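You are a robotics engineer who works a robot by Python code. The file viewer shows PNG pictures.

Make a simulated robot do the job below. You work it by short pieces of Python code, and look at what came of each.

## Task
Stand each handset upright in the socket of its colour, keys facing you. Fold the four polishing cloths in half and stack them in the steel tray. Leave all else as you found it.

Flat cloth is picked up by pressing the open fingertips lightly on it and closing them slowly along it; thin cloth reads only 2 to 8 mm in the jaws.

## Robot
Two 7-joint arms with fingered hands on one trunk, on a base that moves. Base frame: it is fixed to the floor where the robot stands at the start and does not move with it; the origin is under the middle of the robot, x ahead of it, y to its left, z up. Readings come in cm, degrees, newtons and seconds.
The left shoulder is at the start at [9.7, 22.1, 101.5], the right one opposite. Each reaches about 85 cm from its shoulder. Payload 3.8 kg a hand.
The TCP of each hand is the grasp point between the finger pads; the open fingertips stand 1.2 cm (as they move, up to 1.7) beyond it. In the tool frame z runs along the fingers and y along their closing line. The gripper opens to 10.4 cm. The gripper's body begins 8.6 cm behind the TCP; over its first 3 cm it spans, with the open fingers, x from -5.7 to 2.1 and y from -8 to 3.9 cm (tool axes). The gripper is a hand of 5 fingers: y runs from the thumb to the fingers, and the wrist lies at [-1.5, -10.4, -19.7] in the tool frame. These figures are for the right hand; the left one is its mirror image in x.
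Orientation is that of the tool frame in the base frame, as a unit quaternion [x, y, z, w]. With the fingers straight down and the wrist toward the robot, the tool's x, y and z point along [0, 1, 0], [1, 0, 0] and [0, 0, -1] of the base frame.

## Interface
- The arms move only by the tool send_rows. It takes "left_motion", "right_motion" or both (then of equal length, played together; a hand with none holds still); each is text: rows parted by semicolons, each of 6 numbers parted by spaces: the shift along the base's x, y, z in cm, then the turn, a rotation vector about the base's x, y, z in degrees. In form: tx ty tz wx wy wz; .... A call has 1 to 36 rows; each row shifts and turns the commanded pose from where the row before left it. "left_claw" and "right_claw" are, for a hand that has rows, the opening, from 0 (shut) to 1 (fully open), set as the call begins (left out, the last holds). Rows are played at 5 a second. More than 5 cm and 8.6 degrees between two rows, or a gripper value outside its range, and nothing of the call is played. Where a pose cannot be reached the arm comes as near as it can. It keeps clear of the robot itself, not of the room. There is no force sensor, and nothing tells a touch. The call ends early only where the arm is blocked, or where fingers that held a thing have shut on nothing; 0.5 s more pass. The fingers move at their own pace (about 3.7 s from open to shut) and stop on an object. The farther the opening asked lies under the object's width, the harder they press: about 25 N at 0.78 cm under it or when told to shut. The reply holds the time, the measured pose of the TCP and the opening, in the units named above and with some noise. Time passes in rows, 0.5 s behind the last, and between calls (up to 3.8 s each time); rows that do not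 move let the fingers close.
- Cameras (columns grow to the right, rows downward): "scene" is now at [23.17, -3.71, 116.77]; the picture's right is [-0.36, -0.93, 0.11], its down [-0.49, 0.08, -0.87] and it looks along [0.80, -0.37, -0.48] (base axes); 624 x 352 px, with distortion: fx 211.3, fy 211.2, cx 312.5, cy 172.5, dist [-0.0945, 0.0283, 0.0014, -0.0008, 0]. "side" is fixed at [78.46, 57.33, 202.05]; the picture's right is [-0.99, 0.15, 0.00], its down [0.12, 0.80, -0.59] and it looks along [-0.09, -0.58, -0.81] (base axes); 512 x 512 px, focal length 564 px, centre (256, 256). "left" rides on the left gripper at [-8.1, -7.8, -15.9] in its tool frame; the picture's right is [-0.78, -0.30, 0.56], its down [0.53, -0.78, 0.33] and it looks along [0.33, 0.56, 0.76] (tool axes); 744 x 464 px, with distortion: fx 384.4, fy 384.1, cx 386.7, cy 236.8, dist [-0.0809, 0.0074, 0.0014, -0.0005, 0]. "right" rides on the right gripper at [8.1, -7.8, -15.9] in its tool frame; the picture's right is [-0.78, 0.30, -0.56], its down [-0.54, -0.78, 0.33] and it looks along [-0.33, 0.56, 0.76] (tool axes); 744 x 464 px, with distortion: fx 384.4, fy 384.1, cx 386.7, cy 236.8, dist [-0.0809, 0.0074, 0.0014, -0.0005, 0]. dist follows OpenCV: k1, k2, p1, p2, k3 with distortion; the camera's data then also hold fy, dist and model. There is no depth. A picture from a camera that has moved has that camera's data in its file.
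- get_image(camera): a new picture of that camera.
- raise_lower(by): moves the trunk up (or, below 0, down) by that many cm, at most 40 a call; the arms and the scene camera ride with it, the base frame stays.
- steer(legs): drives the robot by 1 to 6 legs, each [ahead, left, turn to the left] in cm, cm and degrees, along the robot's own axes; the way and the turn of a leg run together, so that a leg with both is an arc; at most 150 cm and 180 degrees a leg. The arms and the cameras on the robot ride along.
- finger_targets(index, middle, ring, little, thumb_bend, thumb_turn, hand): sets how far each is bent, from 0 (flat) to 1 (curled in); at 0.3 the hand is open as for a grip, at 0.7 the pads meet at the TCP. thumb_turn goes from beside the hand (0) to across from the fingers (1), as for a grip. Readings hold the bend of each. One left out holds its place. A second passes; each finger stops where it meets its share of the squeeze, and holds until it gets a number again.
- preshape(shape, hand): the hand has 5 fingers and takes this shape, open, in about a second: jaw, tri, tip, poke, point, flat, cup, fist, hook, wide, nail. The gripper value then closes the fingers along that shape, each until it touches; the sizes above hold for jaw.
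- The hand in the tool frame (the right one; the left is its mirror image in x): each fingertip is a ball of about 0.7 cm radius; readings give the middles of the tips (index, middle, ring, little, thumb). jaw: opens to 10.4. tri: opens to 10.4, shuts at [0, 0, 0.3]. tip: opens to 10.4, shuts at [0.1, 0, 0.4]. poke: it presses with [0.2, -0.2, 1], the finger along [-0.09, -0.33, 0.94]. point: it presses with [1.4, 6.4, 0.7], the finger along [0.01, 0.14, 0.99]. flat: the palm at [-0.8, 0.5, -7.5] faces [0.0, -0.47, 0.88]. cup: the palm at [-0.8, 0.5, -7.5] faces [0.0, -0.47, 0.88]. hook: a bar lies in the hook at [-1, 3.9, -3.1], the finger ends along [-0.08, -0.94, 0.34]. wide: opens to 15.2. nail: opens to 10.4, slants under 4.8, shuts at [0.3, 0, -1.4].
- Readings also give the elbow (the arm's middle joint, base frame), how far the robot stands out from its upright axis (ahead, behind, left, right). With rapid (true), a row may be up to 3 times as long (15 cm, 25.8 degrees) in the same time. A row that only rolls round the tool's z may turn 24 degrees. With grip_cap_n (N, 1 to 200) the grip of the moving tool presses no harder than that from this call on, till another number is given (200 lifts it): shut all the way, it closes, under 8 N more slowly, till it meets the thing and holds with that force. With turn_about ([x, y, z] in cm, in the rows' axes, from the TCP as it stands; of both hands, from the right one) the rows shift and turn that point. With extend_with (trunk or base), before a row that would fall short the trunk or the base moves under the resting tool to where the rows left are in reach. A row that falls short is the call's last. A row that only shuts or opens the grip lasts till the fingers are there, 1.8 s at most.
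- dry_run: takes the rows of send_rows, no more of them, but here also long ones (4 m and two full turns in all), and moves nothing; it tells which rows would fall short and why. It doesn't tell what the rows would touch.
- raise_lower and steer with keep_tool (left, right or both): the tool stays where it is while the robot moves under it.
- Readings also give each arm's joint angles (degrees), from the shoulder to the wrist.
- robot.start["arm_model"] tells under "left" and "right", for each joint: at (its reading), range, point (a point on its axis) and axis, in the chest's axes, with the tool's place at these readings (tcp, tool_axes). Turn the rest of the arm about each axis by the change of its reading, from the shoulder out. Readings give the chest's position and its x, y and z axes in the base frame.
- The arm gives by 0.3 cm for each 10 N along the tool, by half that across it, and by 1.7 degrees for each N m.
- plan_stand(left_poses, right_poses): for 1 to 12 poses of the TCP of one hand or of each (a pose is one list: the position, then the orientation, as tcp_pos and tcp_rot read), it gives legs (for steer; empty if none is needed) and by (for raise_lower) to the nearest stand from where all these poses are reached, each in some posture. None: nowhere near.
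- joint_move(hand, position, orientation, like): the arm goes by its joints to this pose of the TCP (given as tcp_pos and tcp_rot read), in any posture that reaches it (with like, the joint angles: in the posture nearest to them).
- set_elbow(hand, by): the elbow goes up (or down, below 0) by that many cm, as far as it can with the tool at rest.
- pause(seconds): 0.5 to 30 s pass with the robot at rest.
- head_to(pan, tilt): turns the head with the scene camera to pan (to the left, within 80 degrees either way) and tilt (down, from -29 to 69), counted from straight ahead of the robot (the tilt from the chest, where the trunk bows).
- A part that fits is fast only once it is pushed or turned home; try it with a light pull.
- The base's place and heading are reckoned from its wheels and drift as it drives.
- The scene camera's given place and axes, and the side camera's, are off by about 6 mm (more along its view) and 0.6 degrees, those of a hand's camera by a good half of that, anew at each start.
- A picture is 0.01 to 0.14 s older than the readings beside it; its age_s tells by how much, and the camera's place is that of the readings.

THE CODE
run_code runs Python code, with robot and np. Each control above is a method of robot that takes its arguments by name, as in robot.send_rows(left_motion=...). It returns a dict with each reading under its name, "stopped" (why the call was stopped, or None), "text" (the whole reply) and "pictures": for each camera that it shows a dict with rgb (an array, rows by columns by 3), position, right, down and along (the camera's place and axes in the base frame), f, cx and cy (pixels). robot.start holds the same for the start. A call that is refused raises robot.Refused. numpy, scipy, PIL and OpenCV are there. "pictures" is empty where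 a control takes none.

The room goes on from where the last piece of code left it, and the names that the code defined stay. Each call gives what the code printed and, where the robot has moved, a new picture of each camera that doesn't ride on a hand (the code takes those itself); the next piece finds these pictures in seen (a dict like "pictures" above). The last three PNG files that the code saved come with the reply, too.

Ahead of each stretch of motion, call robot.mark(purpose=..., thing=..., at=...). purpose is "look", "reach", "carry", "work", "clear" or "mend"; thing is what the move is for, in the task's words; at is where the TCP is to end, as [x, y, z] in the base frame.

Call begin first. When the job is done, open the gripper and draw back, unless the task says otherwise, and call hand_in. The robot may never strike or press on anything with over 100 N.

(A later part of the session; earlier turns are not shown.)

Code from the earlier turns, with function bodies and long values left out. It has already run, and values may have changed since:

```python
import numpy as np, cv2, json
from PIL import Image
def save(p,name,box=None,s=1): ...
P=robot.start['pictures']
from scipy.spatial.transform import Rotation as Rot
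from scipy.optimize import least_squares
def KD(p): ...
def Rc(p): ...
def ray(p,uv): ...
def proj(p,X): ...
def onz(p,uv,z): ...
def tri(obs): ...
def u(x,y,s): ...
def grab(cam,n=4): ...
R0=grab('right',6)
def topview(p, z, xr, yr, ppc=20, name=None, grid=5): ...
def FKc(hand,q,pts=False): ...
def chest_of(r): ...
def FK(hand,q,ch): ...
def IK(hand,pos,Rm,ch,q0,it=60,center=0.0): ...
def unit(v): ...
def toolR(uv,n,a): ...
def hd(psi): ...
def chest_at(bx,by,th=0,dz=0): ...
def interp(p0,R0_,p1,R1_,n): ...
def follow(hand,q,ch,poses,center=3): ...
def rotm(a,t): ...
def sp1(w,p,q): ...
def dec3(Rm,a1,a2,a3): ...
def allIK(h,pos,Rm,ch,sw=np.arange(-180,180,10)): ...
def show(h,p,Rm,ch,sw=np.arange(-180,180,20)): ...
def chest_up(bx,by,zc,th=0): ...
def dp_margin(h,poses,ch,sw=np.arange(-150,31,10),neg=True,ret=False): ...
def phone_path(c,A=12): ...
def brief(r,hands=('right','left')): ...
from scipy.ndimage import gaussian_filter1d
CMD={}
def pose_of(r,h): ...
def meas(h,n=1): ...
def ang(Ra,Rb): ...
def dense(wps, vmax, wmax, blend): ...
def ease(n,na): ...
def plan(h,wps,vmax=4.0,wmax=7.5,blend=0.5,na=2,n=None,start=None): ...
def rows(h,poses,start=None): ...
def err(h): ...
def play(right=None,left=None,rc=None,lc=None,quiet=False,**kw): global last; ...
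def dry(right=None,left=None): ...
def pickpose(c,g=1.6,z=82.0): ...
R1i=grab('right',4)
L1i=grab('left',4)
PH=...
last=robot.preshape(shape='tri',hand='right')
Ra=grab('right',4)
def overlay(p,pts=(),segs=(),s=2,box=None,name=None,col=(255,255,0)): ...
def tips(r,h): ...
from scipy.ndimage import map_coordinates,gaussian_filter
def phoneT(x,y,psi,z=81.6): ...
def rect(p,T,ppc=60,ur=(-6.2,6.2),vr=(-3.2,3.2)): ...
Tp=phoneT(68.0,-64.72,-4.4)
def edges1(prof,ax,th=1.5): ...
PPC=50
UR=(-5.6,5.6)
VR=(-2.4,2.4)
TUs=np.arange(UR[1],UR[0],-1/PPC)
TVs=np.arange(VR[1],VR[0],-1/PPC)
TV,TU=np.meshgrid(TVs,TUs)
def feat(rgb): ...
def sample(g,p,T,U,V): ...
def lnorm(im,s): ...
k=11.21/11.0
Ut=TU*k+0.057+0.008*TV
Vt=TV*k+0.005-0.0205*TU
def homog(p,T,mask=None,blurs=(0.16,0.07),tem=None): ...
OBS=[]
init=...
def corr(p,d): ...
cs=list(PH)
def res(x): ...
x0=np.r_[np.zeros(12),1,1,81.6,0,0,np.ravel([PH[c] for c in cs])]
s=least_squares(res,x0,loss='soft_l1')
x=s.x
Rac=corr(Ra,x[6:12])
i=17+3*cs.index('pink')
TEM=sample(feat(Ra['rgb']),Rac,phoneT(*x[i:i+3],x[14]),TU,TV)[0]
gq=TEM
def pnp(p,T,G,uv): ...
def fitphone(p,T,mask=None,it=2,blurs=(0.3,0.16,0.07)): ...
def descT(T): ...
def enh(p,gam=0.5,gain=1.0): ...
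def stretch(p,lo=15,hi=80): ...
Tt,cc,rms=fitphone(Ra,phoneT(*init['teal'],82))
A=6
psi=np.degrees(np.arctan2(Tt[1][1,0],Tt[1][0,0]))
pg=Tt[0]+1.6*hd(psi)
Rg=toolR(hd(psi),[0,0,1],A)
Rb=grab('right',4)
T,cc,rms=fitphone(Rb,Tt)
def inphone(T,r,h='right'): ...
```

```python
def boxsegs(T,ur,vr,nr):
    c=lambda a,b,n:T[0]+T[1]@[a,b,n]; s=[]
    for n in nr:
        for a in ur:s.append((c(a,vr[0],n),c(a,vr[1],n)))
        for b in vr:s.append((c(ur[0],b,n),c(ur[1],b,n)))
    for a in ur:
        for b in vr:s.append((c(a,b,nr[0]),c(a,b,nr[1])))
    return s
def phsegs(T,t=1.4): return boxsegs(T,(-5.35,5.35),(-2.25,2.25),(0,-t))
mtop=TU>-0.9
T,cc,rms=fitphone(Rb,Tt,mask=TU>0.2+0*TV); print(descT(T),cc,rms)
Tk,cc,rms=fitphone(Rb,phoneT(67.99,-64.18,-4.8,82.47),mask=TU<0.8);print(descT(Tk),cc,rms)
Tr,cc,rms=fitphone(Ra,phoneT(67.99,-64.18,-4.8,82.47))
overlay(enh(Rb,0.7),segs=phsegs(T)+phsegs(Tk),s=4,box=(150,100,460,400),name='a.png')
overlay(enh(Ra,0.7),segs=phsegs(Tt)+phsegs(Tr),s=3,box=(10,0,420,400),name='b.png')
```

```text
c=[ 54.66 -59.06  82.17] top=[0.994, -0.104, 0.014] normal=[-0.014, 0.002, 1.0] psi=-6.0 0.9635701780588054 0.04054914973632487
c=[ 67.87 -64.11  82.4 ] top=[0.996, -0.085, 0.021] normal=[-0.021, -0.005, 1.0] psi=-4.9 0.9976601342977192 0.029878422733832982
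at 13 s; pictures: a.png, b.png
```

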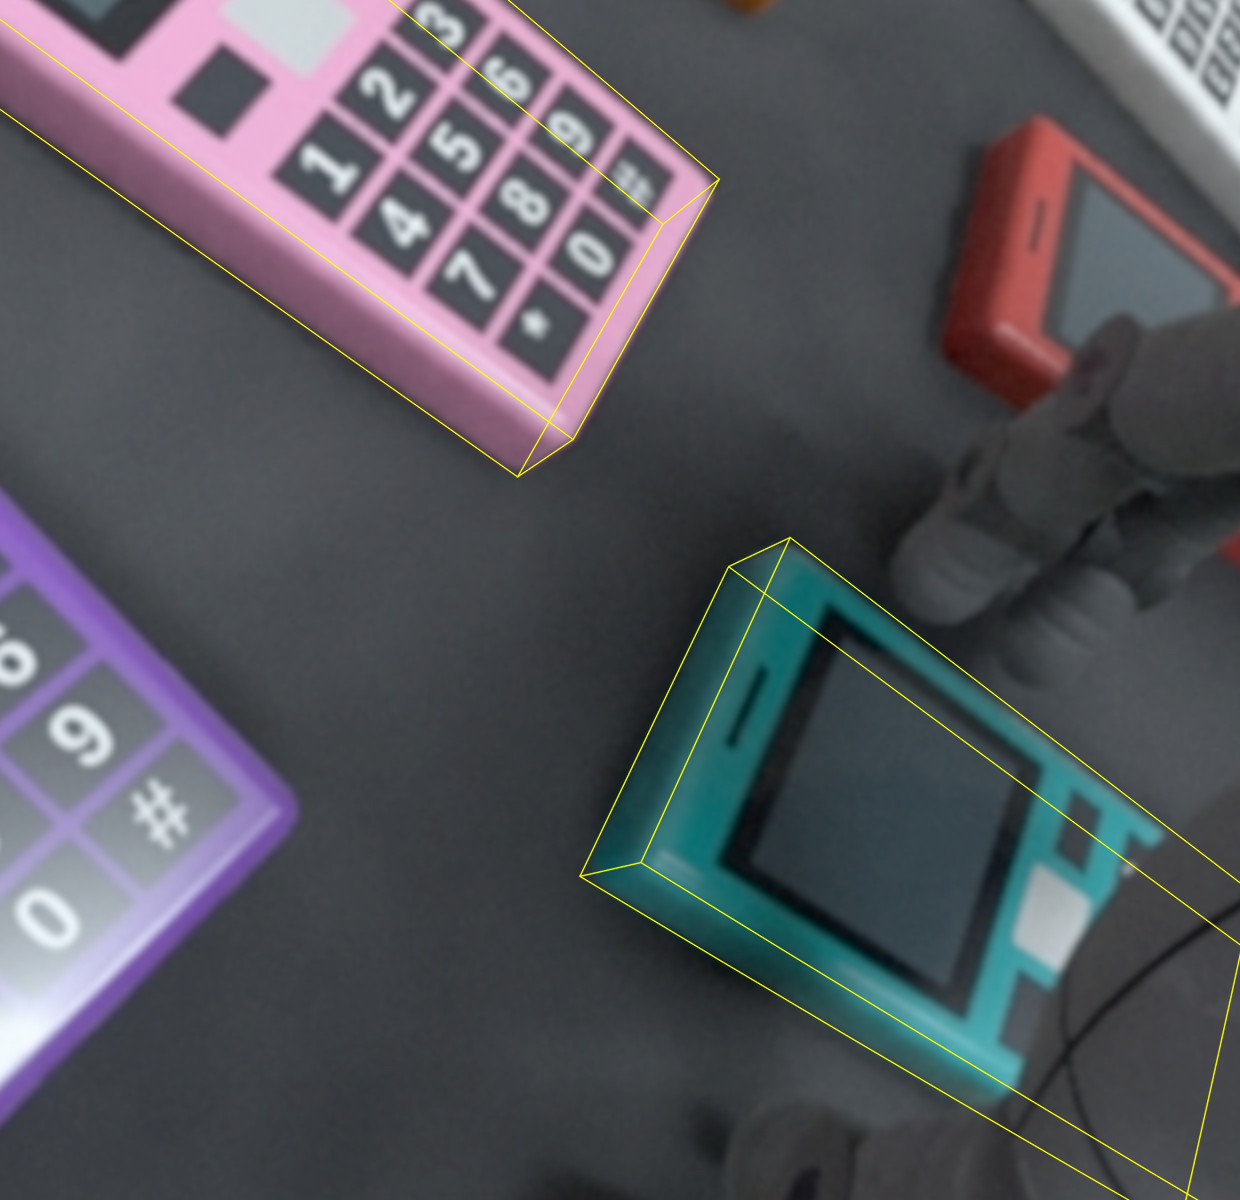

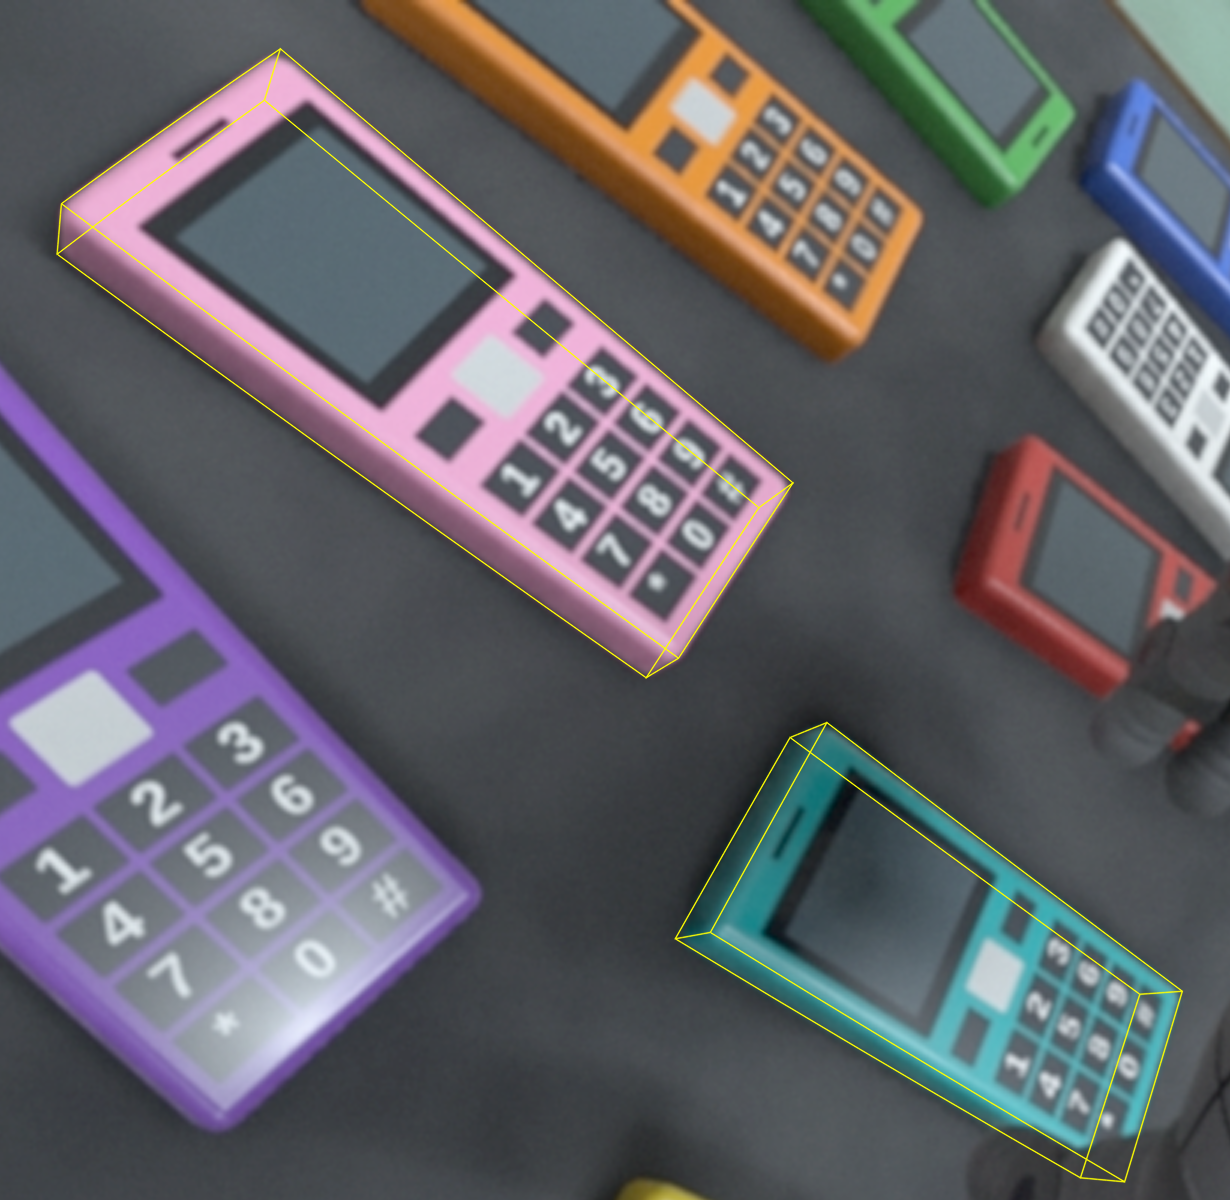

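```python
pg2=CMD['right'][0]+[0,0.05,-0.15]
r=play([(pg2,Rg)]*5,rc=0.3,grip_cap_n=20)
print(r['right_fingertips'],r['right_bend'])
Rb=grab('right',4)
T2,cc,rms=fitphone(Rb,T,mask=TU>0.3); print(descT(T2),cc,rms)
print(inphone(T2,last)[[0,1,4]])
overlay(enh(Rb,0.7),[(X,0.7) for X in tips(last,'right')[[0,1,4]]],segs=phsegs(T2,1.5),s=3,box=(200,130,600,464),name='a.png')
```

```text
t=14.0 right 5 rows; at [56.46, -59.28, 81.88] err [ 0.09 -0.01 -0.02] [ 0.2 -0.  -0. ] open 3.91 q [  60.   62.  -81.  108.   50. -108.  142.]
[[0.86, 2.71, 0.33], [-0.9, 2.81, 0.4], [-2.44, -0.73, -6.18], [-3.61, -0.75, -6.83], [0.05, -2.78, 0.29]] [0.55, 0.54, 0.99, 1.0, 0.55, 1.0]
c=[ 54.4  -58.85  81.89] top=[0.997, -0.072, -0.012] normal=[0.014, 0.038, 0.999] psi=-4.1 0.9050246118385887 0.7545722443099303
[[ 2.83 -3.   -0.52]
 [ 1.07 -3.05 -0.43]
 [ 2.19  2.5  -0.17]]
at 14 s; pictures: scene, side, a.png
```

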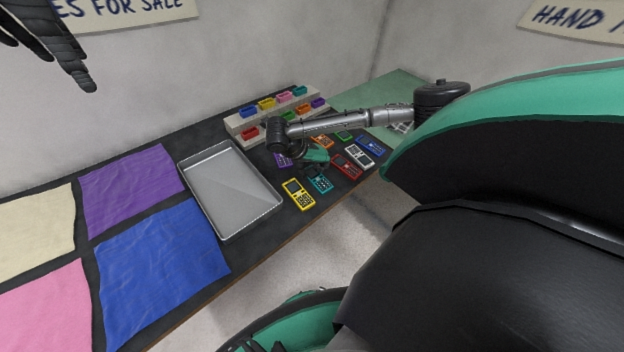

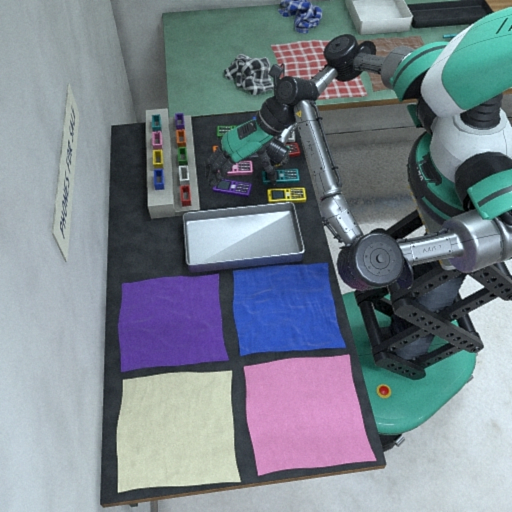

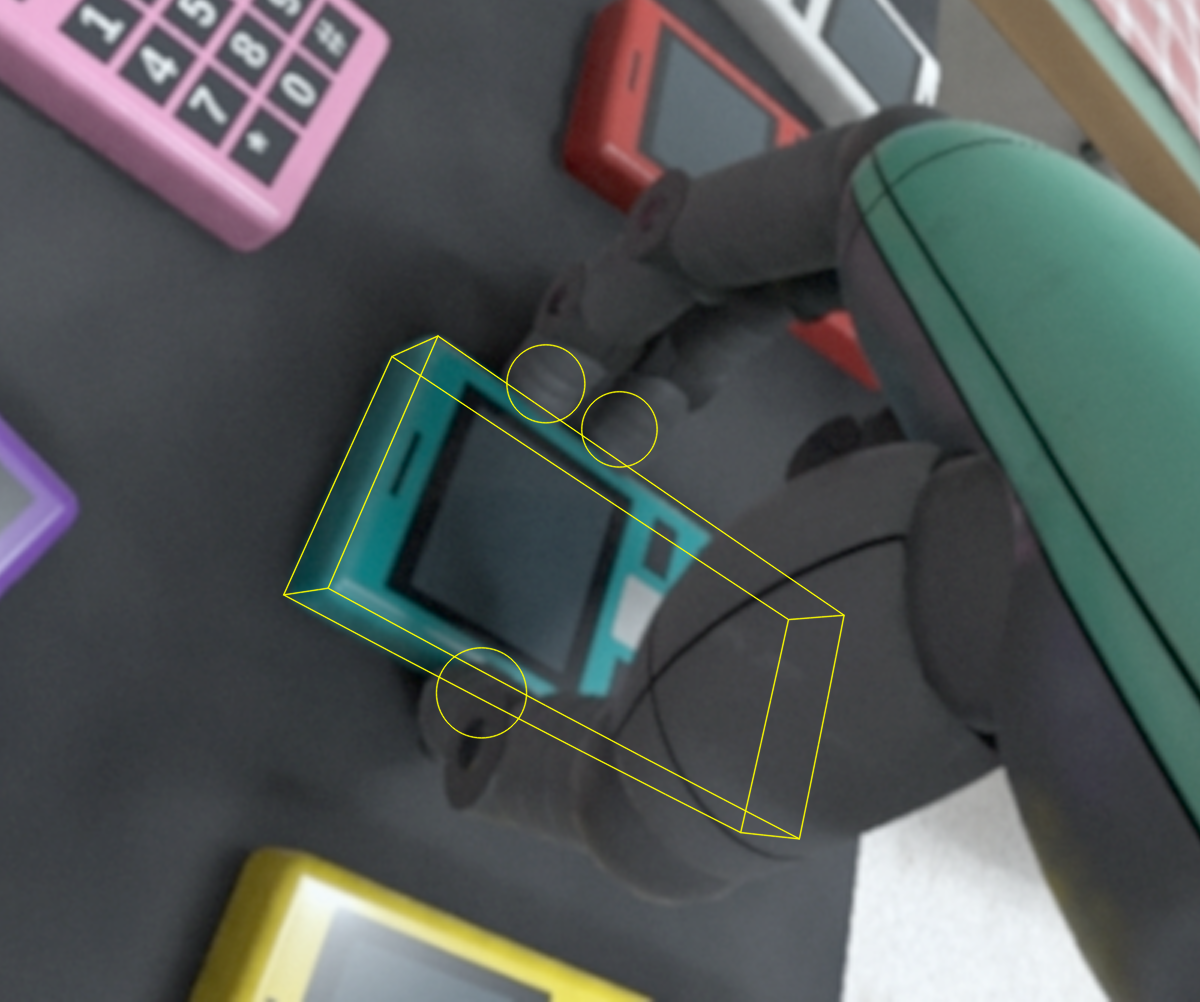

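```python
def cam_in_tool(p,r,h):
    t,Rm=pose_of(r,h); return Rm.T@(p['position']-t),Rc(p)@Rm
CT={h:cam_in_tool(P[h],robot.start,h) for h in('left','right')}
def simcam(h,t,Rm):
    q={k:P[h][k] for k in('f','fy','cx','cy','dist')}; M=CT[h][1]@Rm.T
    q.update(position=t+Rm@CT[h][0],right=M[0],down=M[1],along=M[2]); return q
def look_pose(h,Pc,target,px,roll):
    q=simcam(h,np.zeros(3),np.eye(3)); d=ray(q,px); w=unit(np.array(target)-Pc)
    R0_=CMD[h][1]; d0=R0_@d; ax=np.cross(d0,w); Rm=rotm(unit(ax),np.arctan2(np.linalg.norm(ax),d0@w))@R0_
    Rm=rotm(w,np.radians(roll))@Rm
    return Pc-Rm@CT[h][0],Rm
ch=chest_of(last); qL=np.array(last['left_joint angles'])
for Pc in([80,-20,108],[77,-22,109]):
  for roll in(-60,-30,0,30,60,90):
    t,Rm=look_pose('left',np.array(Pc,float),[86,-66,89],(530,230),roll)
    so=allIK('left',t,Rm,ch)
    W=t+Rm@[1.5,-10.4,-19.7]
    tp=t+np.array(last['left_fingertips'])@Rm.T
    if so:
        b=min(so,key=lambda s:np.abs(s[1]-qL).sum()-3*min(s[2],25))
        print(Pc,roll,'tcp',t.round(),'wrist',W.round(),'turn',round(ang(Rm,CMD['left'][1])),b[1].round(),round(b[2]),'elbow',b[3].round(),'tips ymin/zmin',tp[:,1].min().round(),tp[:,2].min().round())
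    else: print(Pc,roll,'none',np.linalg.norm(W-(ch[0]+ch[1]@[3.97,22.1,0])).round(1))
```

```text
[80, -20, 108] -60 tcp [ 78. -35.  95.] wrist [ 73. -14. 103.] turn 89 [ 56.  15. -54.  64.  93. -45.  66.] 38 elbow [ 45.   3. 104.] tips ymin/zmin -36.0 89.0
[80, -20, 108] -30 tcp [ 81. -34.  94.] wrist [ 77. -13. 101.] turn 74 [ 60.   5. -44.  40. 103. -49.  15.] 28 elbow [ 47.  -2. 106.] tips ymin/zmin -36.0 89.0
[80, -20, 108] 0 none 64.8
[80, -20, 108] 30 none 68.2
[80, -20, 108] 60 none 69.9
[80, -20, 108] 90 none 69.4
[77, -22, 109] -60 tcp [ 76. -36.  96.] wrist [ 70. -16. 104.] turn 86 [ 48.  13. -46.  74.  74. -46.  77.] 36 elbow [ 43.   2. 101.] tips ymin/zmin -37.0 89.0
[77, -22, 109] -30 tcp [ 80. -35.  95.] wrist [ 74. -15. 102.] turn 71 [ 58.  12. -55.  56. 100. -38.  28.] 35 elbow [ 46.   2. 105.] tips ymin/zmin -37.0 90.0
[77, -22, 109] 0 tcp [ 83. -35.  96.] wrist [ 79. -14. 102.] turn 65 [ 69.  -0. -54.  26. 123. -47. -27.] 23 elbow [ 48.  -5. 110.] tips ymin/zmin -37.0 94.0
[77, -22, 109] 30 none 65.1
[77, -22, 109] 60 none 66.7
[77, -22, 109] 90 none 66.3
at 14 s; pictures: none, as the robot has not moved
```

```python
from matplotlib.path import Path as MPath
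```

```text
Traceback (most recent call last):
  File "code23", line 2, in <module>
    from matplotlib.path import Path as MPath
ModuleNotFoundError: No module named 'matplotlib'
at 14 s; pictures: none, as the robot has not moved
```

```python
def rect_edges(u0,u1,v0,v1,pol=1,step=0.25,sides='tblr',marg=0.2):
    # rows: u,v,nu,nv (normal points to the brighter side)
    E=[]
    vv=np.linspace(v0+marg,v1-marg,max(1,int((v1-v0-2*marg)/step)+1));uu=np.linspace(u0+marg,u1-marg,max(1,int((u1-u0-2*marg)/step)+1))
    if 't' in sides:E+=[(u1,v,pol,0) for v in vv]
    if 'b' in sides:E+=[(u0,v,-pol,0) for v in vv]
    if 'l' in sides:E+=[(a,v1,0,pol) for a in uu]
    if 'r' in sides:E+=[(a,v0,0,-pol) for a in uu]
    return E
FE=rect_edges(0.552,4.546,-1.835,1.835)+rect_edges(-0.625,0.0,0.843,1.836,step=.2)+rect_edges(-0.625,0.0,-1.836,-0.843,step=.2)
for (a,b) in[(-1.993,-1.199),(-2.933,-2.165),(-3.893,-3.107),(-4.843,-4.071)]:
    FE+=rect_edges(a,b,0.72,1.84,sides='l'+('t' if b>-1.3 else '')+('b' if a<-4.8 else ''))+rect_edges(a,b,-1.84,-0.72,sides='r'+('t' if b>-1.3 else '')+('b' if a<-4.8 else ''))
FE=np.array(FE)
THUMB=np.array([(335,350),(372,352),(385,357),(400,355),(408,335),(420,318),(436,300),(460,280),(490,268),(520,262),(560,262),(744,300),(744,464),(335,464)],np.float32)
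def findedge(g,uv,nrm,w):
    ts=np.arange(-w-1.5,w+1.51,0.25); tg=np.c_[-nrm[:,1],nrm[:,0]]
    pr=0
    for o in(-1,0,1):
        q=uv[:,None]+ts[None,:,None]*nrm[:,None]+o*tg[:,None]
        pr=pr+map_coordinates(g,[q[...,1],q[...,0]],order=3 if False else 1,mode='nearest')/3
    d=gaussian_filter1d(pr,3,axis=1,order=1)*4
    return ts,d
def peak(ts,d,w):
    d=np.where(np.abs(ts)<=w,d,-1e9)*1.0; sc=d*np.exp(-0.5*(ts/(1.5*w))**2); i=sc.argmax(1); ar=np.arange(len(d))
    for k in range(3):
        i=np.clip(i,1,len(ts)-2); i=i+(d[ar,i+1]>d[ar,i])*1-(d[ar,i-1]>d[ar,i])*1
    i=np.clip(i,1,len(ts)-2)
    a,b,c=d[ar,i-1],d[ar,i],d[ar,i+1]; ok=(a>-1e8)&(c>-1e8)
    o=np.where(ok,0.5*(a-c)/np.minimum(a-2*b+c,-1e-9),0)
    return ts[i]+0.25*np.clip(o,-1,1),np.where(ok,b,0)
def Tmove(T,x): return T[0]+x[:3],Rot.from_rotvec(np.radians(x[3:6])).as_matrix()@T[1]
def fitface(p,T,poly=None,ws=(5,3,2,1.5),prior=(3,10)):
    g=feat(p['rgb']); T0=T; xx=np.zeros(6)
    for w in ws:
        T=Tmove(T0,xx)
        X=T[0]+FE[:,:2]@T[1][:,:2].T; uv=proj(p,X)
        tg=proj(p,X+0.05*np.c_[-FE[:,3],FE[:,2]]@T[1][:,:2].T)-uv; tg/=np.linalg.norm(tg,axis=1)[:,None]
        n=np.c_[-tg[:,1],tg[:,0]]; n*=np.sign(((proj(p,X+0.05*FE[:,2:]@T[1][:,:2].T)-uv)*n).sum(1))[:,None]
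        ts,d=findedge(g,uv,n,w); t,st=peak(ts,d,w)
        ok=(st>4)&(uv[:,0]>3)&(uv[:,0]<g.shape[1]-4)&(uv[:,1]>3)&(uv[:,1]<g.shape[0]-4)
        if poly is not None: ok&=np.array([cv2.pointPolygonTest(poly,(float(a),float(b)),True)<-2 for a,b in uv])
        m=(uv+t[:,None]*n)[ok];nn=n[ok];G=FE[ok,:2]
        def f(x):
            t_=Tmove(T0,x); return np.r_[((proj(p,t_[0]+G@t_[1][:,:2].T)-m)*nn).sum(1),x[:3]/prior[0]*.3,x[3:]/prior[1]*.3]
        s=least_squares(f,xx,loss='cauchy',f_scale=0.25*w/1.5); xx=s.x
    return Tmove(T0,xx),int(ok.sum()),float(np.median(np.abs(s.fun[:-6])))
for nm,p,T0 in(('Ra teal',Ra,Tt),('Ra pink',Ra,Tr)):
    T_,n,e=fitface(p,T0); print(nm,descT(T_),n,round(e,2))
T2,n,e=fitface(Rb,T,THUMB); print('held',descT(T2),n,e); print(inphone(T2,last)[[0,1,4]])
def totool(T,r,h='right'):
    t,Rm=pose_of(r,h); return Rm.T@(T[0]-t),Rm.T@T[1]
def fromtool(Ti,pose): return pose[0]+pose[1]@Ti[0],pose[1]@Ti[1]
TIN=totool(T2,last); print(TIN)
TH=1.5; YAW=-1.0
def upright(yaw=YAW): 
    n=-hd(yaw); z=np.array([0,0,1.]); return np.c_[z,np.cross(n,z),n]
FOOT=np.array([-5.35,0,-TH/2])
def tool_for(foot,Rp,Ti):
    Rm=Rp@Ti[1].T; return np.array(foot)-Rm@(Ti[0]+Ti[1]@FOOT),Rm
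ph,Rh=tool_for([88.6,-80.8,91.5],upright(),TIN); print(ph)
p0,R0_=CMD['right']
pr=plan('right',[(p0+[0,0,6],R0_),(ph+[-8,3,2],Rh),(ph,Rh)],vmax=3.5,wmax=7,blend=0.7)
tl,Rl=look_pose('left',np.array([79,-20,110.]),[86,-66,89],(530,230),-35)
pl=plan('left',[(tl,Rl)],n=len(pr))
print(len(pr)); dry(pr,pl)
print([fromtool(TIN,q)[0].round(1).tolist() for q in pr][::3]); print(min((fromtool(TIN,q)[0]+fromtool(TIN,q)[1]@FOOT)[2] for q in pr[4:]))
overlay(enh(Rb,0.7),segs=phsegs(T2,1.5)+boxsegs(T2,(0.552,4.546),(-1.835,1.835),(0,0)),s=4,box=(270,220,520,440),name='a.png')
```

```text
Ra teal c=[ 54.77 -59.14  82.18] top=[0.994, -0.102, 0.027] normal=[-0.027, 0.003, 1.0] psi=-5.9 103 0.05
Ra pink c=[ 67.99 -64.17  82.47] top=[0.996, -0.084, 0.024] normal=[-0.024, -0.001, 1.0] psi=-4.8 106 0.04
held c=[ 54.63 -58.64  82.15] top=[0.996, -0.083, 0.021] normal=[-0.02, 0.004, 1.0] psi=-4.7 57 0.03976421129047671
[[ 2.63 -3.21 -0.76]
 [ 0.87 -3.27 -0.61]
 [ 1.93  2.3  -0.59]]
(array([-1.9 , -0.45, -0.08]), array([[ 0.99, -0.02, -0.12],
       [-0.02, -1.  , -0.  ],
       [-0.12,  0.01, -0.99]]))
[ 88.16 -81.28  98.72]
19
every row is in reach
left fingertips at the last pose, as now bent (base frame): [[85.2, -34.9, 94.3], [84.9, -34.4, 92.7], [84.6, -33.5, 91.2], [84.5, -31.2, 90.5], [74.2, -32.4, 97.5]]
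right fingertips at the last pose, as now bent (base frame): [[88.7, -84.1, 99.5], [88.5, -84.1, 97.7], [81.8, -80.5, 97.0], [81.1, -80.5, 96.0], [88.6, -78.6, 98.8]]
[[54.6, -58.6, 83.3], [56.9, -60.5, 89.1], [62.6, -65.0, 91.5], [68.6, -69.6, 93.9], [74.7, -74.1, 96.6], [81.6, -78.4, 98.3], [87.9, -80.8, 96.8]]
87.658079707923
at 14 s; pictures: scene, side, a.png
```

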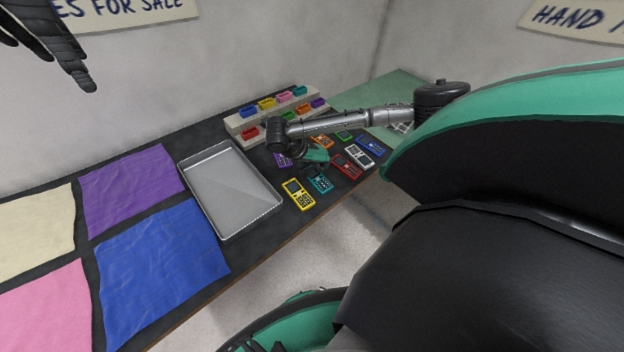

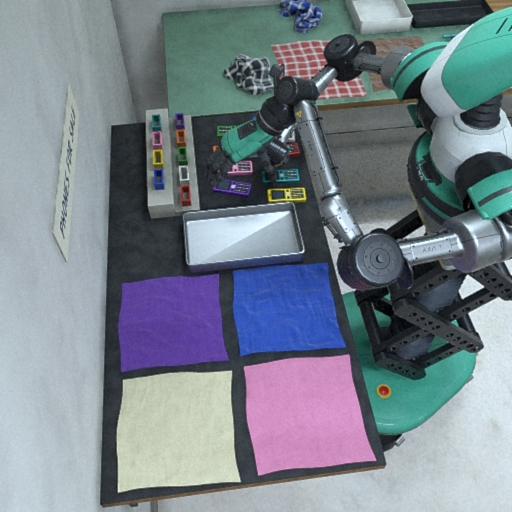

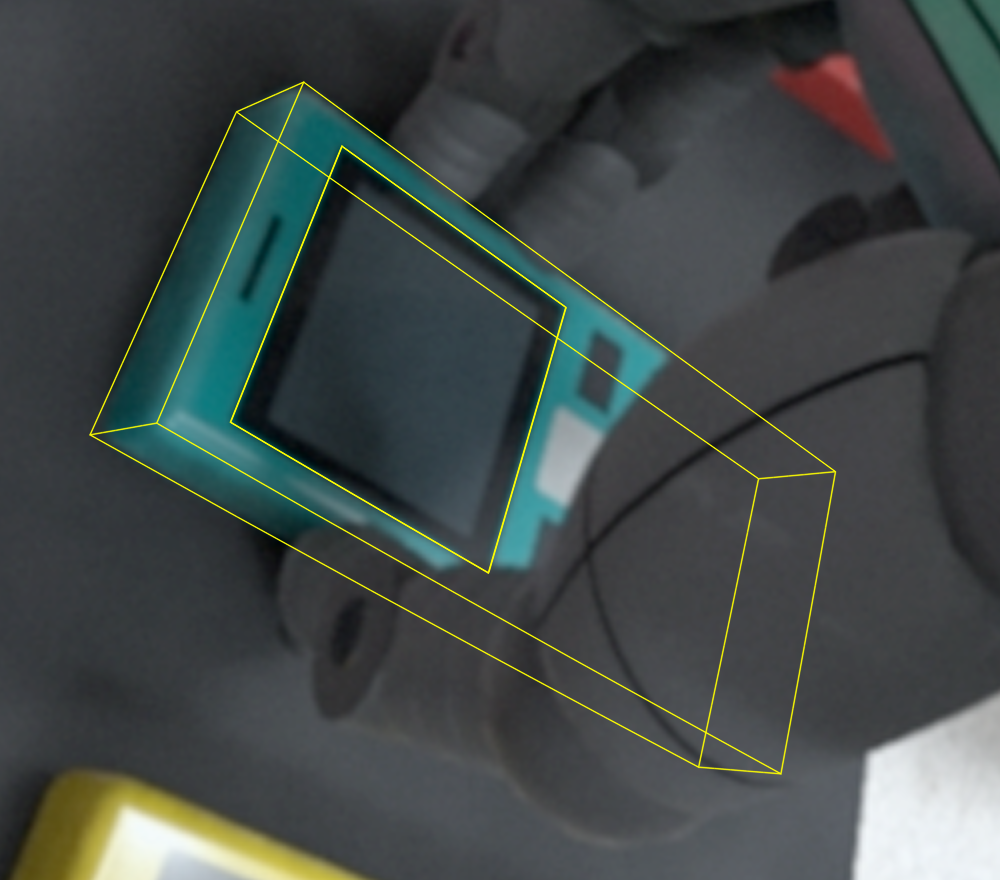

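```python
robot.mark(purpose='carry',thing='teal handset',at=ph.round(1).tolist())
r=play(pr,pl)
Rb=grab('right',4);Lb=grab('left',6);Sb=grab('side',8)
T3,n,e=fitface(Rb,fromtool(TIN,pose_of(last,'right')),THUMB); print(descT(T3),n,e); print(totool(T3,last))
save(Rb,'a.png',None,1.5);overlay(Lb,segs=phsegs(T3,TH),s=2,name='b.png');overlay(Sb,segs=phsegs(T3,TH),s=8,box=(130,70,230,170),name='c.png')
```

```text
t=19.2 right 19 rows; at [88.29, -81.37, 98.76] err [ 0.13 -0.09  0.04] [ 0.2 -0.1 -0.1] open 3.88 q [ 36.  37. -11.  60. -39. -29. 164.]
t=19.2 left 19 rows; at [79.79, -33.29, 95.64] err [-0.06  0.05 -0.06] [ 0.3  0.1 -0.3] open 10.37 q [ 54.   8. -39.  55.  87. -51.  34.]
c=[ 88.13 -80.94  96.89] top=[-0.007, 0.002, 1.0] normal=[-1.0, 0.024, -0.007] psi=161.9 55 0.036644469231880646
(array([-1.89, -0.39,  0.07]), array([[ 0.99, -0.02, -0.13],
       [-0.02, -1.  , -0.01],
       [-0.13,  0.01, -0.99]]))
at 19 s; pictures: scene, side, a.png, b.png, c.png
```

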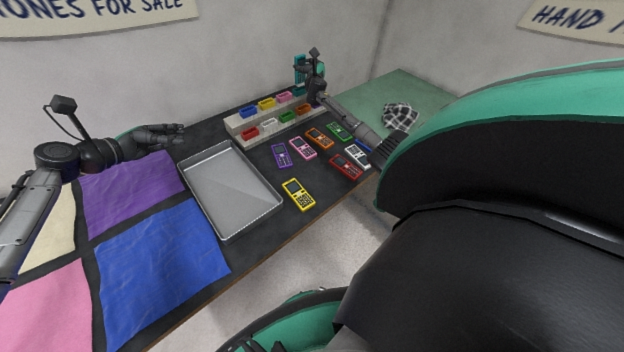

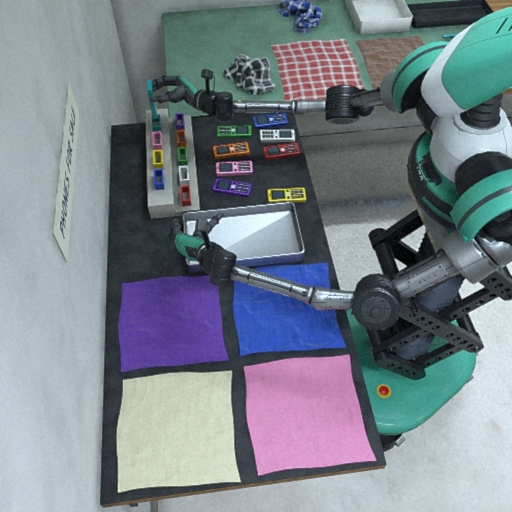

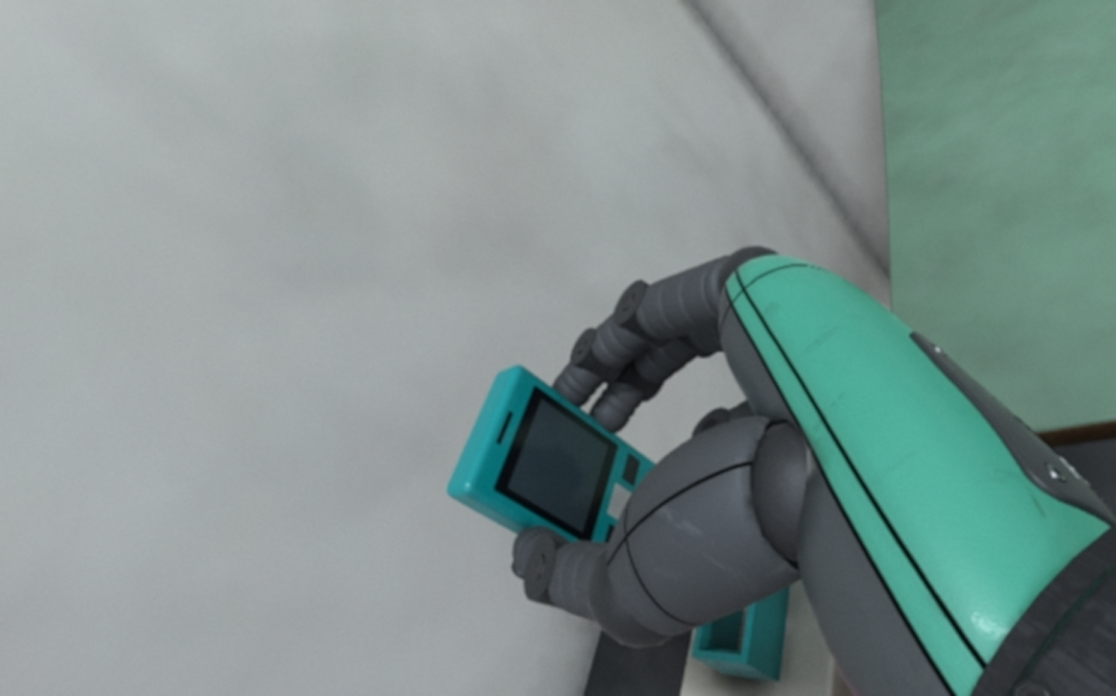

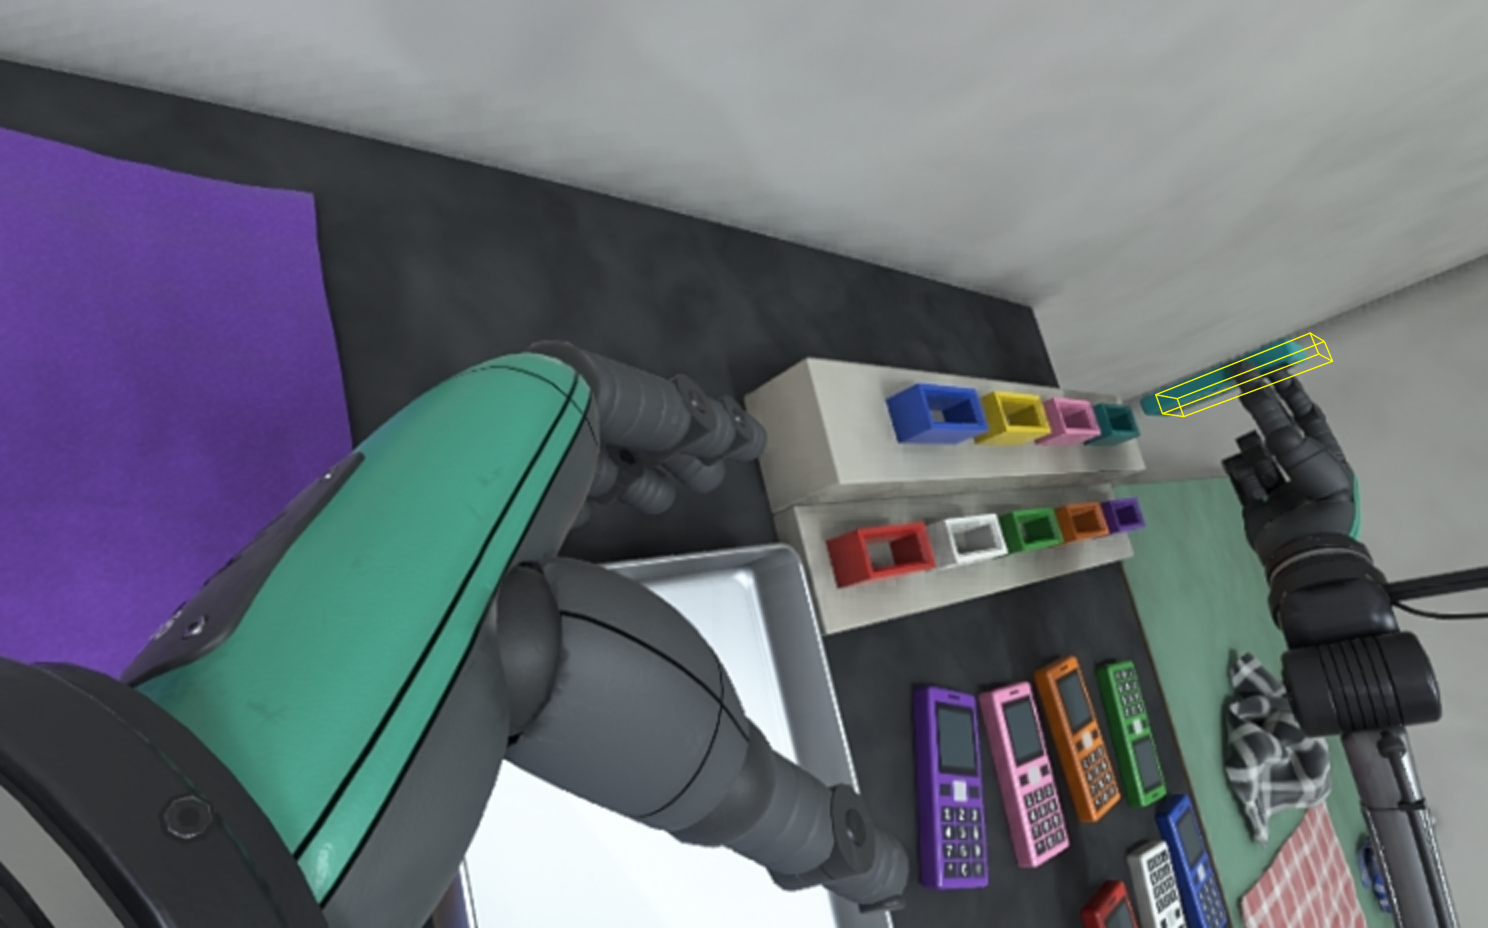

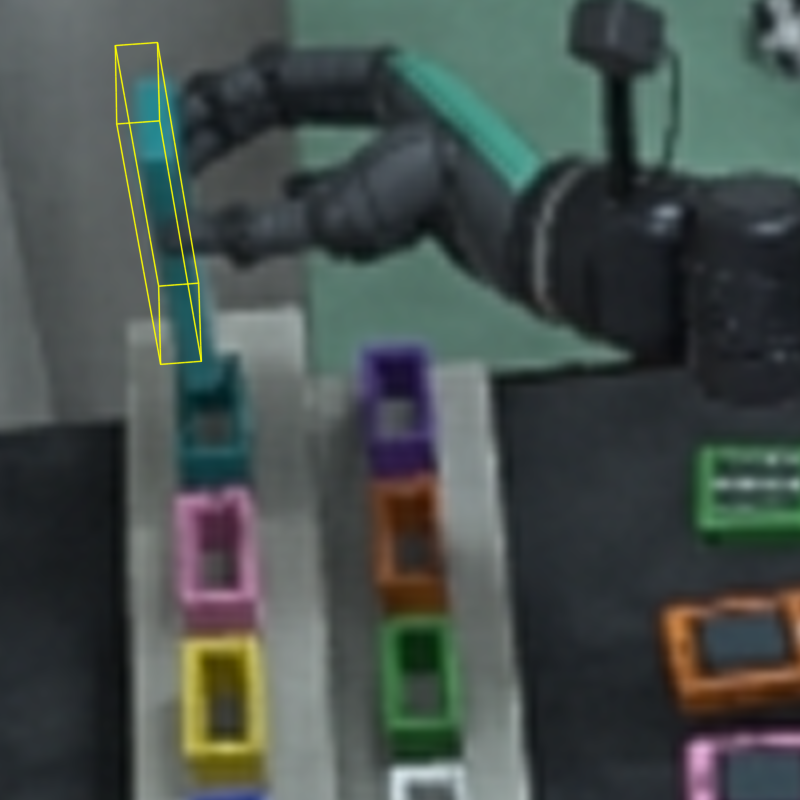

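```python
SI={'red':(0,2),'white':(0,1),'green':(0,0),'orange':(0,-1),'purple':(0,-2),'blue':(1,1.5),'yellow':(1,.5),'pink':(1,-.5),'teal':(1,-1.5)}
DIM=np.array([8.0,6.8,3.6,1.4,3.0,2.5,0.95,2.55])  # pitch,dx,dz,half depth,half width,height,inner half depth,inner half width
def sock_c(c,D): return np.array([SI[c][0]*D[1],SI[c][1]*D[0],SI[c][0]*D[2]])
def sock_edges(c,D,which):
    o=sock_c(c,D);a,b,H,ia,ib=D[3:8];E={}
    for nm,(x_,y_) in(('o',(a,b)),('i',(ia,ib))):
        E[nm+'f']=([-x_,-y_,0],[-x_,y_,0]);E[nm+'b']=([x_,-y_,0],[x_,y_,0]);E[nm+'l']=([-x_,y_,0],[x_,y_,0]);E[nm+'r']=([-x_,-y_,0],[x_,-y_,0])
    E['bf']=([-a,-b,-H],[-a,b,-H]);E['bl']=([-a,b,-H],[a,b,-H]);E['bb']=([a,-b,-H],[a,b,-H])
    E['vfl']=([-a,b,0],[-a,b,-H]);E['vbl']=([a,b,0],[a,b,-H]);E['vfr']=([-a,-b,0],[-a,-b,-H])
    return [(o+E[k][0],o+E[k][1]) for k in which.split()]
def pts_on(segs,ns):
    X=[];Tn=[]
    for (a,b),n in zip(segs,ns):
        s=np.linspace(0.15,0.85,n)[:,None];X.append(a+(b-a)*s);Tn.append(np.tile(unit(b-a),(n,1)))
    return np.vstack(X),np.vstack(Tn)
def measure(p,X,Tn,w,poly=None,th=3):
    uv=proj(p,X);tg=proj(p,X+0.05*Tn)-uv;tg/=np.linalg.norm(tg,axis=1)[:,None];n=np.c_[-tg[:,1],tg[:,0]]
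    ds=[findedge(p['rgb'][...,k].astype(np.float32),uv,n,w) for k in range(3)]
    t,st=peak(ds[0][0],np.sqrt(sum(d[1]**2 for d in ds)),w);H,W=p['rgb'].shape[:2]
    ok=(st>th)&(uv[:,0]>3)&(uv[:,0]<W-4)&(uv[:,1]>3)&(uv[:,1]<H-4)
    if poly is not None: ok&=np.array([cv2.pointPolygonTest(poly,(float(a),float(b)),True)<-2 for a,b in uv])
    return uv+t[:,None]*n,n,ok
def rackT(x,y,z,yaw): return np.array([x,y,z]),Rot.from_euler('z',yaw,degrees=True).as_matrix()
def racksegs(T,spec,D=None):
    D=DIM if D is None else D
    return [(T[0]+T[1]@a,T[0]+T[1]@b) for c,w in spec.items() for a,b in sock_edges(c,D,w)]
def pnp3(p,T,X,uv):
    s=least_squares(lambda x:(proj(p,Tmove(T,x)[0]+np.array(X)@Tmove(T,x)[1].T)-np.array(uv)).ravel(),np.zeros(6));return Tmove(T,s.x),s.fun.round(1)
save(Lb,'a.png',(400,180,590,310),7)
save(Rb,'b.png',(440,370,560,464),8)
```

```text
at 19 s; pictures: a.png, b.png
```

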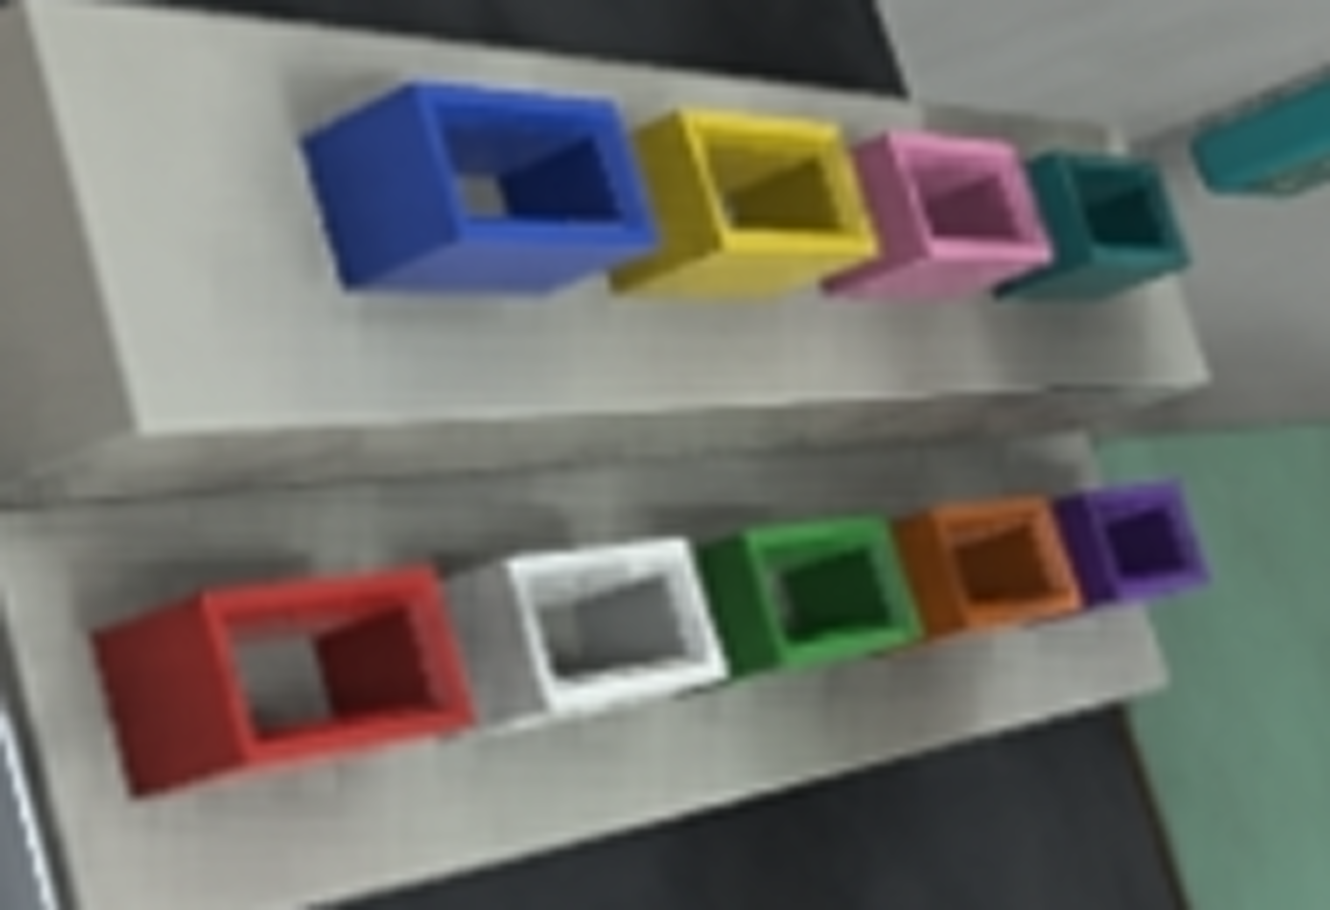

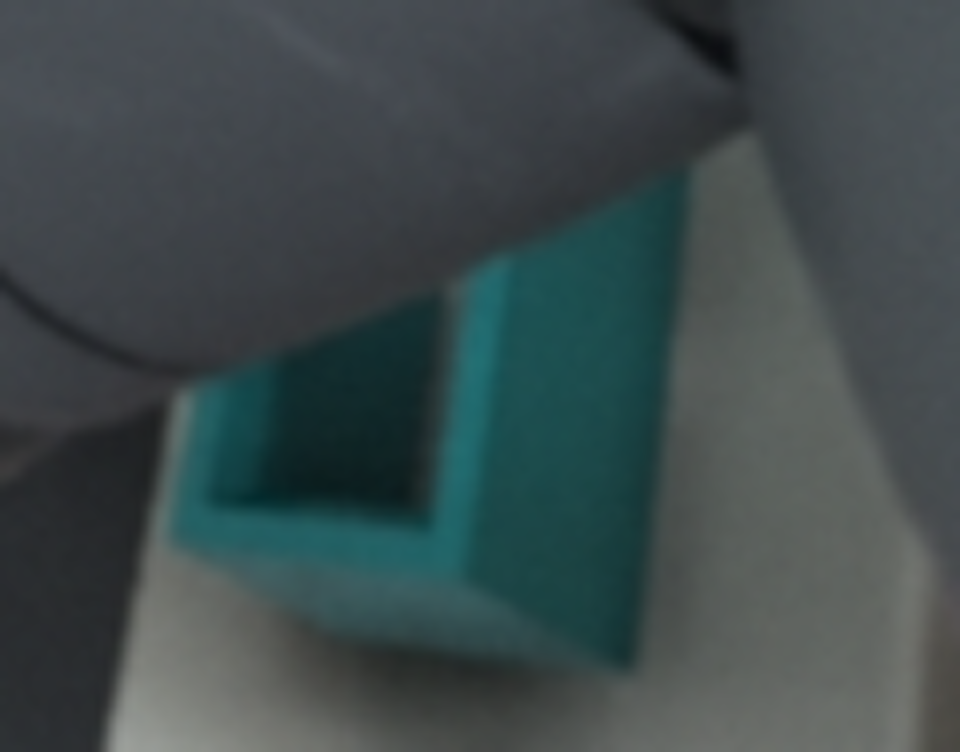

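```python
def U7(x,y,s=7,o=(400,180)): return u(x,y,s)+o
man={'blue':[(413,84),(615,99),(657,245),(460,226),(304,141),(343,291)],'red':[(203,594),(433,565),(474,723),(248,768),(93,634),(132,799)],
 'purple':[(1090,490),(1180,482),(1209,580),(1118,598)],'teal':[(1065,152),(1156,158),(1189,260),(1095,244)],
 'green':[(744,528),(882,516),(918,637),(783,667)],'yellow':[(680,109),(836,122),(877,251),(722,233)]}
def corners(c,D):
    a,b,H=D[3:6];return sock_c(c,D)+np.array([[a,b,0],[a,-b,0],[-a,-b,0],[-a,b,0],[a,b,-H],[-a,b,-H]])
RK0=rackT(82.0,-68.8,85.4,-1)
def f(x):
    T=Tmove(RK0,x);D=np.r_[8,x[6:11],DIM[6:]]
    return np.concatenate([(proj(Lb,T[0]+corners(c,D)[:len(v)]@T[1].T)-[U7(*q) for q in v]).ravel() for c,v in man.items()])
s=least_squares(f,np.r_[np.zeros(6),DIM[1:6]]);print(s.x,np.sqrt(np.mean(s.fun**2)))
RKL=Tmove(RK0,s.x);DIM[1:6]=s.x[6:11]
specL={c:'ob or of vbl' for c in SI}
for c in('red','blue'):specL[c]+=' bl'
for c in('blue','yellow','pink','teal'):specL[c]+=' bf'
specR1={c:'ob ol or bf' for c in('red','white','green','orange','blue','yellow','pink')}
specR1['purple']='ob or bf'; 
for c in('orange','purple','green','pink','yellow'):specR1[c]=specR1[c].replace(' ol','')
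specL1={c:'ob or bf bl vbl vfr' for c in('red','blue')}
def rack_pts(spec,D):
    segs=[s_ for c,w in spec.items() for s_ in sock_edges(c,D,w)];return pts_on(segs,[6]*len(segs))
views=[[Lb,RKL,specL],[R1i,rackT(82.3,-68.75,85.0,-1),specR1],[L1i,rackT(82.3,-68.75,85.0,-1),specL1]]
# start for L1i from its own corners
X=np.r_[corners('blue',DIM)[:4],corners('red',DIM)[:4]];uv=[U7(*q,6,(600,20)) for q in[(378,430),(641,260),(739,338),(467,508),(416,857),(688,692),(782,779),(503,940)]]
s=least_squares(lambda x:(proj(L1i,views[2][1][0]+x+X@views[2][1][1].T)-uv).ravel(),np.zeros(3));views[2][1]=(views[2][1][0]+s.x,views[2][1][1]);print(s.x,s.fun.round(1))
for w in(2.5,1.5,1.2):
    M=[]
    for p,T,sp in views:
        X,Tn=rack_pts(sp,DIM);M.append(measure(p,T[0]+X@T[1].T,Tn@T[1].T,w))
    def f(x):
        D=np.r_[8,x[18:23],DIM[6:]];o=[]
        for k,(p,T,sp) in enumerate(views):
            T=Tmove(T,x[6*k:6*k+6]);X,_=rack_pts(sp,D);m,n,ok=M[k];o.append(((proj(p,T[0]+X@T[1].T)-m)*n).sum(1)[ok])
        return np.concatenate(o+[x[:18]*0.05])
    s=least_squares(f,np.r_[np.zeros(18),DIM[1:6]],loss='cauchy',f_scale=0.25)
    for k in range(3):views[k][1]=Tmove(views[k][1],s.x[6*k:6*k+6])
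    DIM[1:6]=s.x[18:23]
print(DIM,np.median(np.abs(s.fun)))
for p,T,sp in views:print(T[0],Rot.from_matrix(T[1]).as_rotvec(degrees=True))
RKL=views[0][1]
overlay(Lb,segs=racksegs(RKL,{c:'of ob ol or vbl vfl' for c in SI}),s=7,box=(400,180,590,310),name='a.png')
overlay(R1i,segs=racksegs(views[1][1],{c:'of ob ol or bf' for c in SI}),s=5,box=(200,80,430,280),name='b.png')
```

```text
[ 0.46 -1.02 -1.54  0.04 -0.78  0.79  7.15  3.52  1.29  2.87  2.43] 0.49458465477858893
[ 0.04 -0.82 -0.76] [ 0.1 -0.5 -0.4  0.5 -1.2 -0.4 -0.8 -0.9  1.2 -0.6  0.3  0.8  0.1  0.8  0.7  0.4]
[8.   7.16 3.41 1.35 2.93 2.54 0.95 2.55] 0.1393916839171337
[ 82.44 -69.92  83.82] [ 0.27 -1.68 -0.26]
[ 82.7  -68.66  84.67] [-0.51 -1.63 -1.79]
[ 82.55 -69.7   83.92] [ 0.   -2.09 -0.9 ]
at 19 s; pictures: a.png, b.png
```

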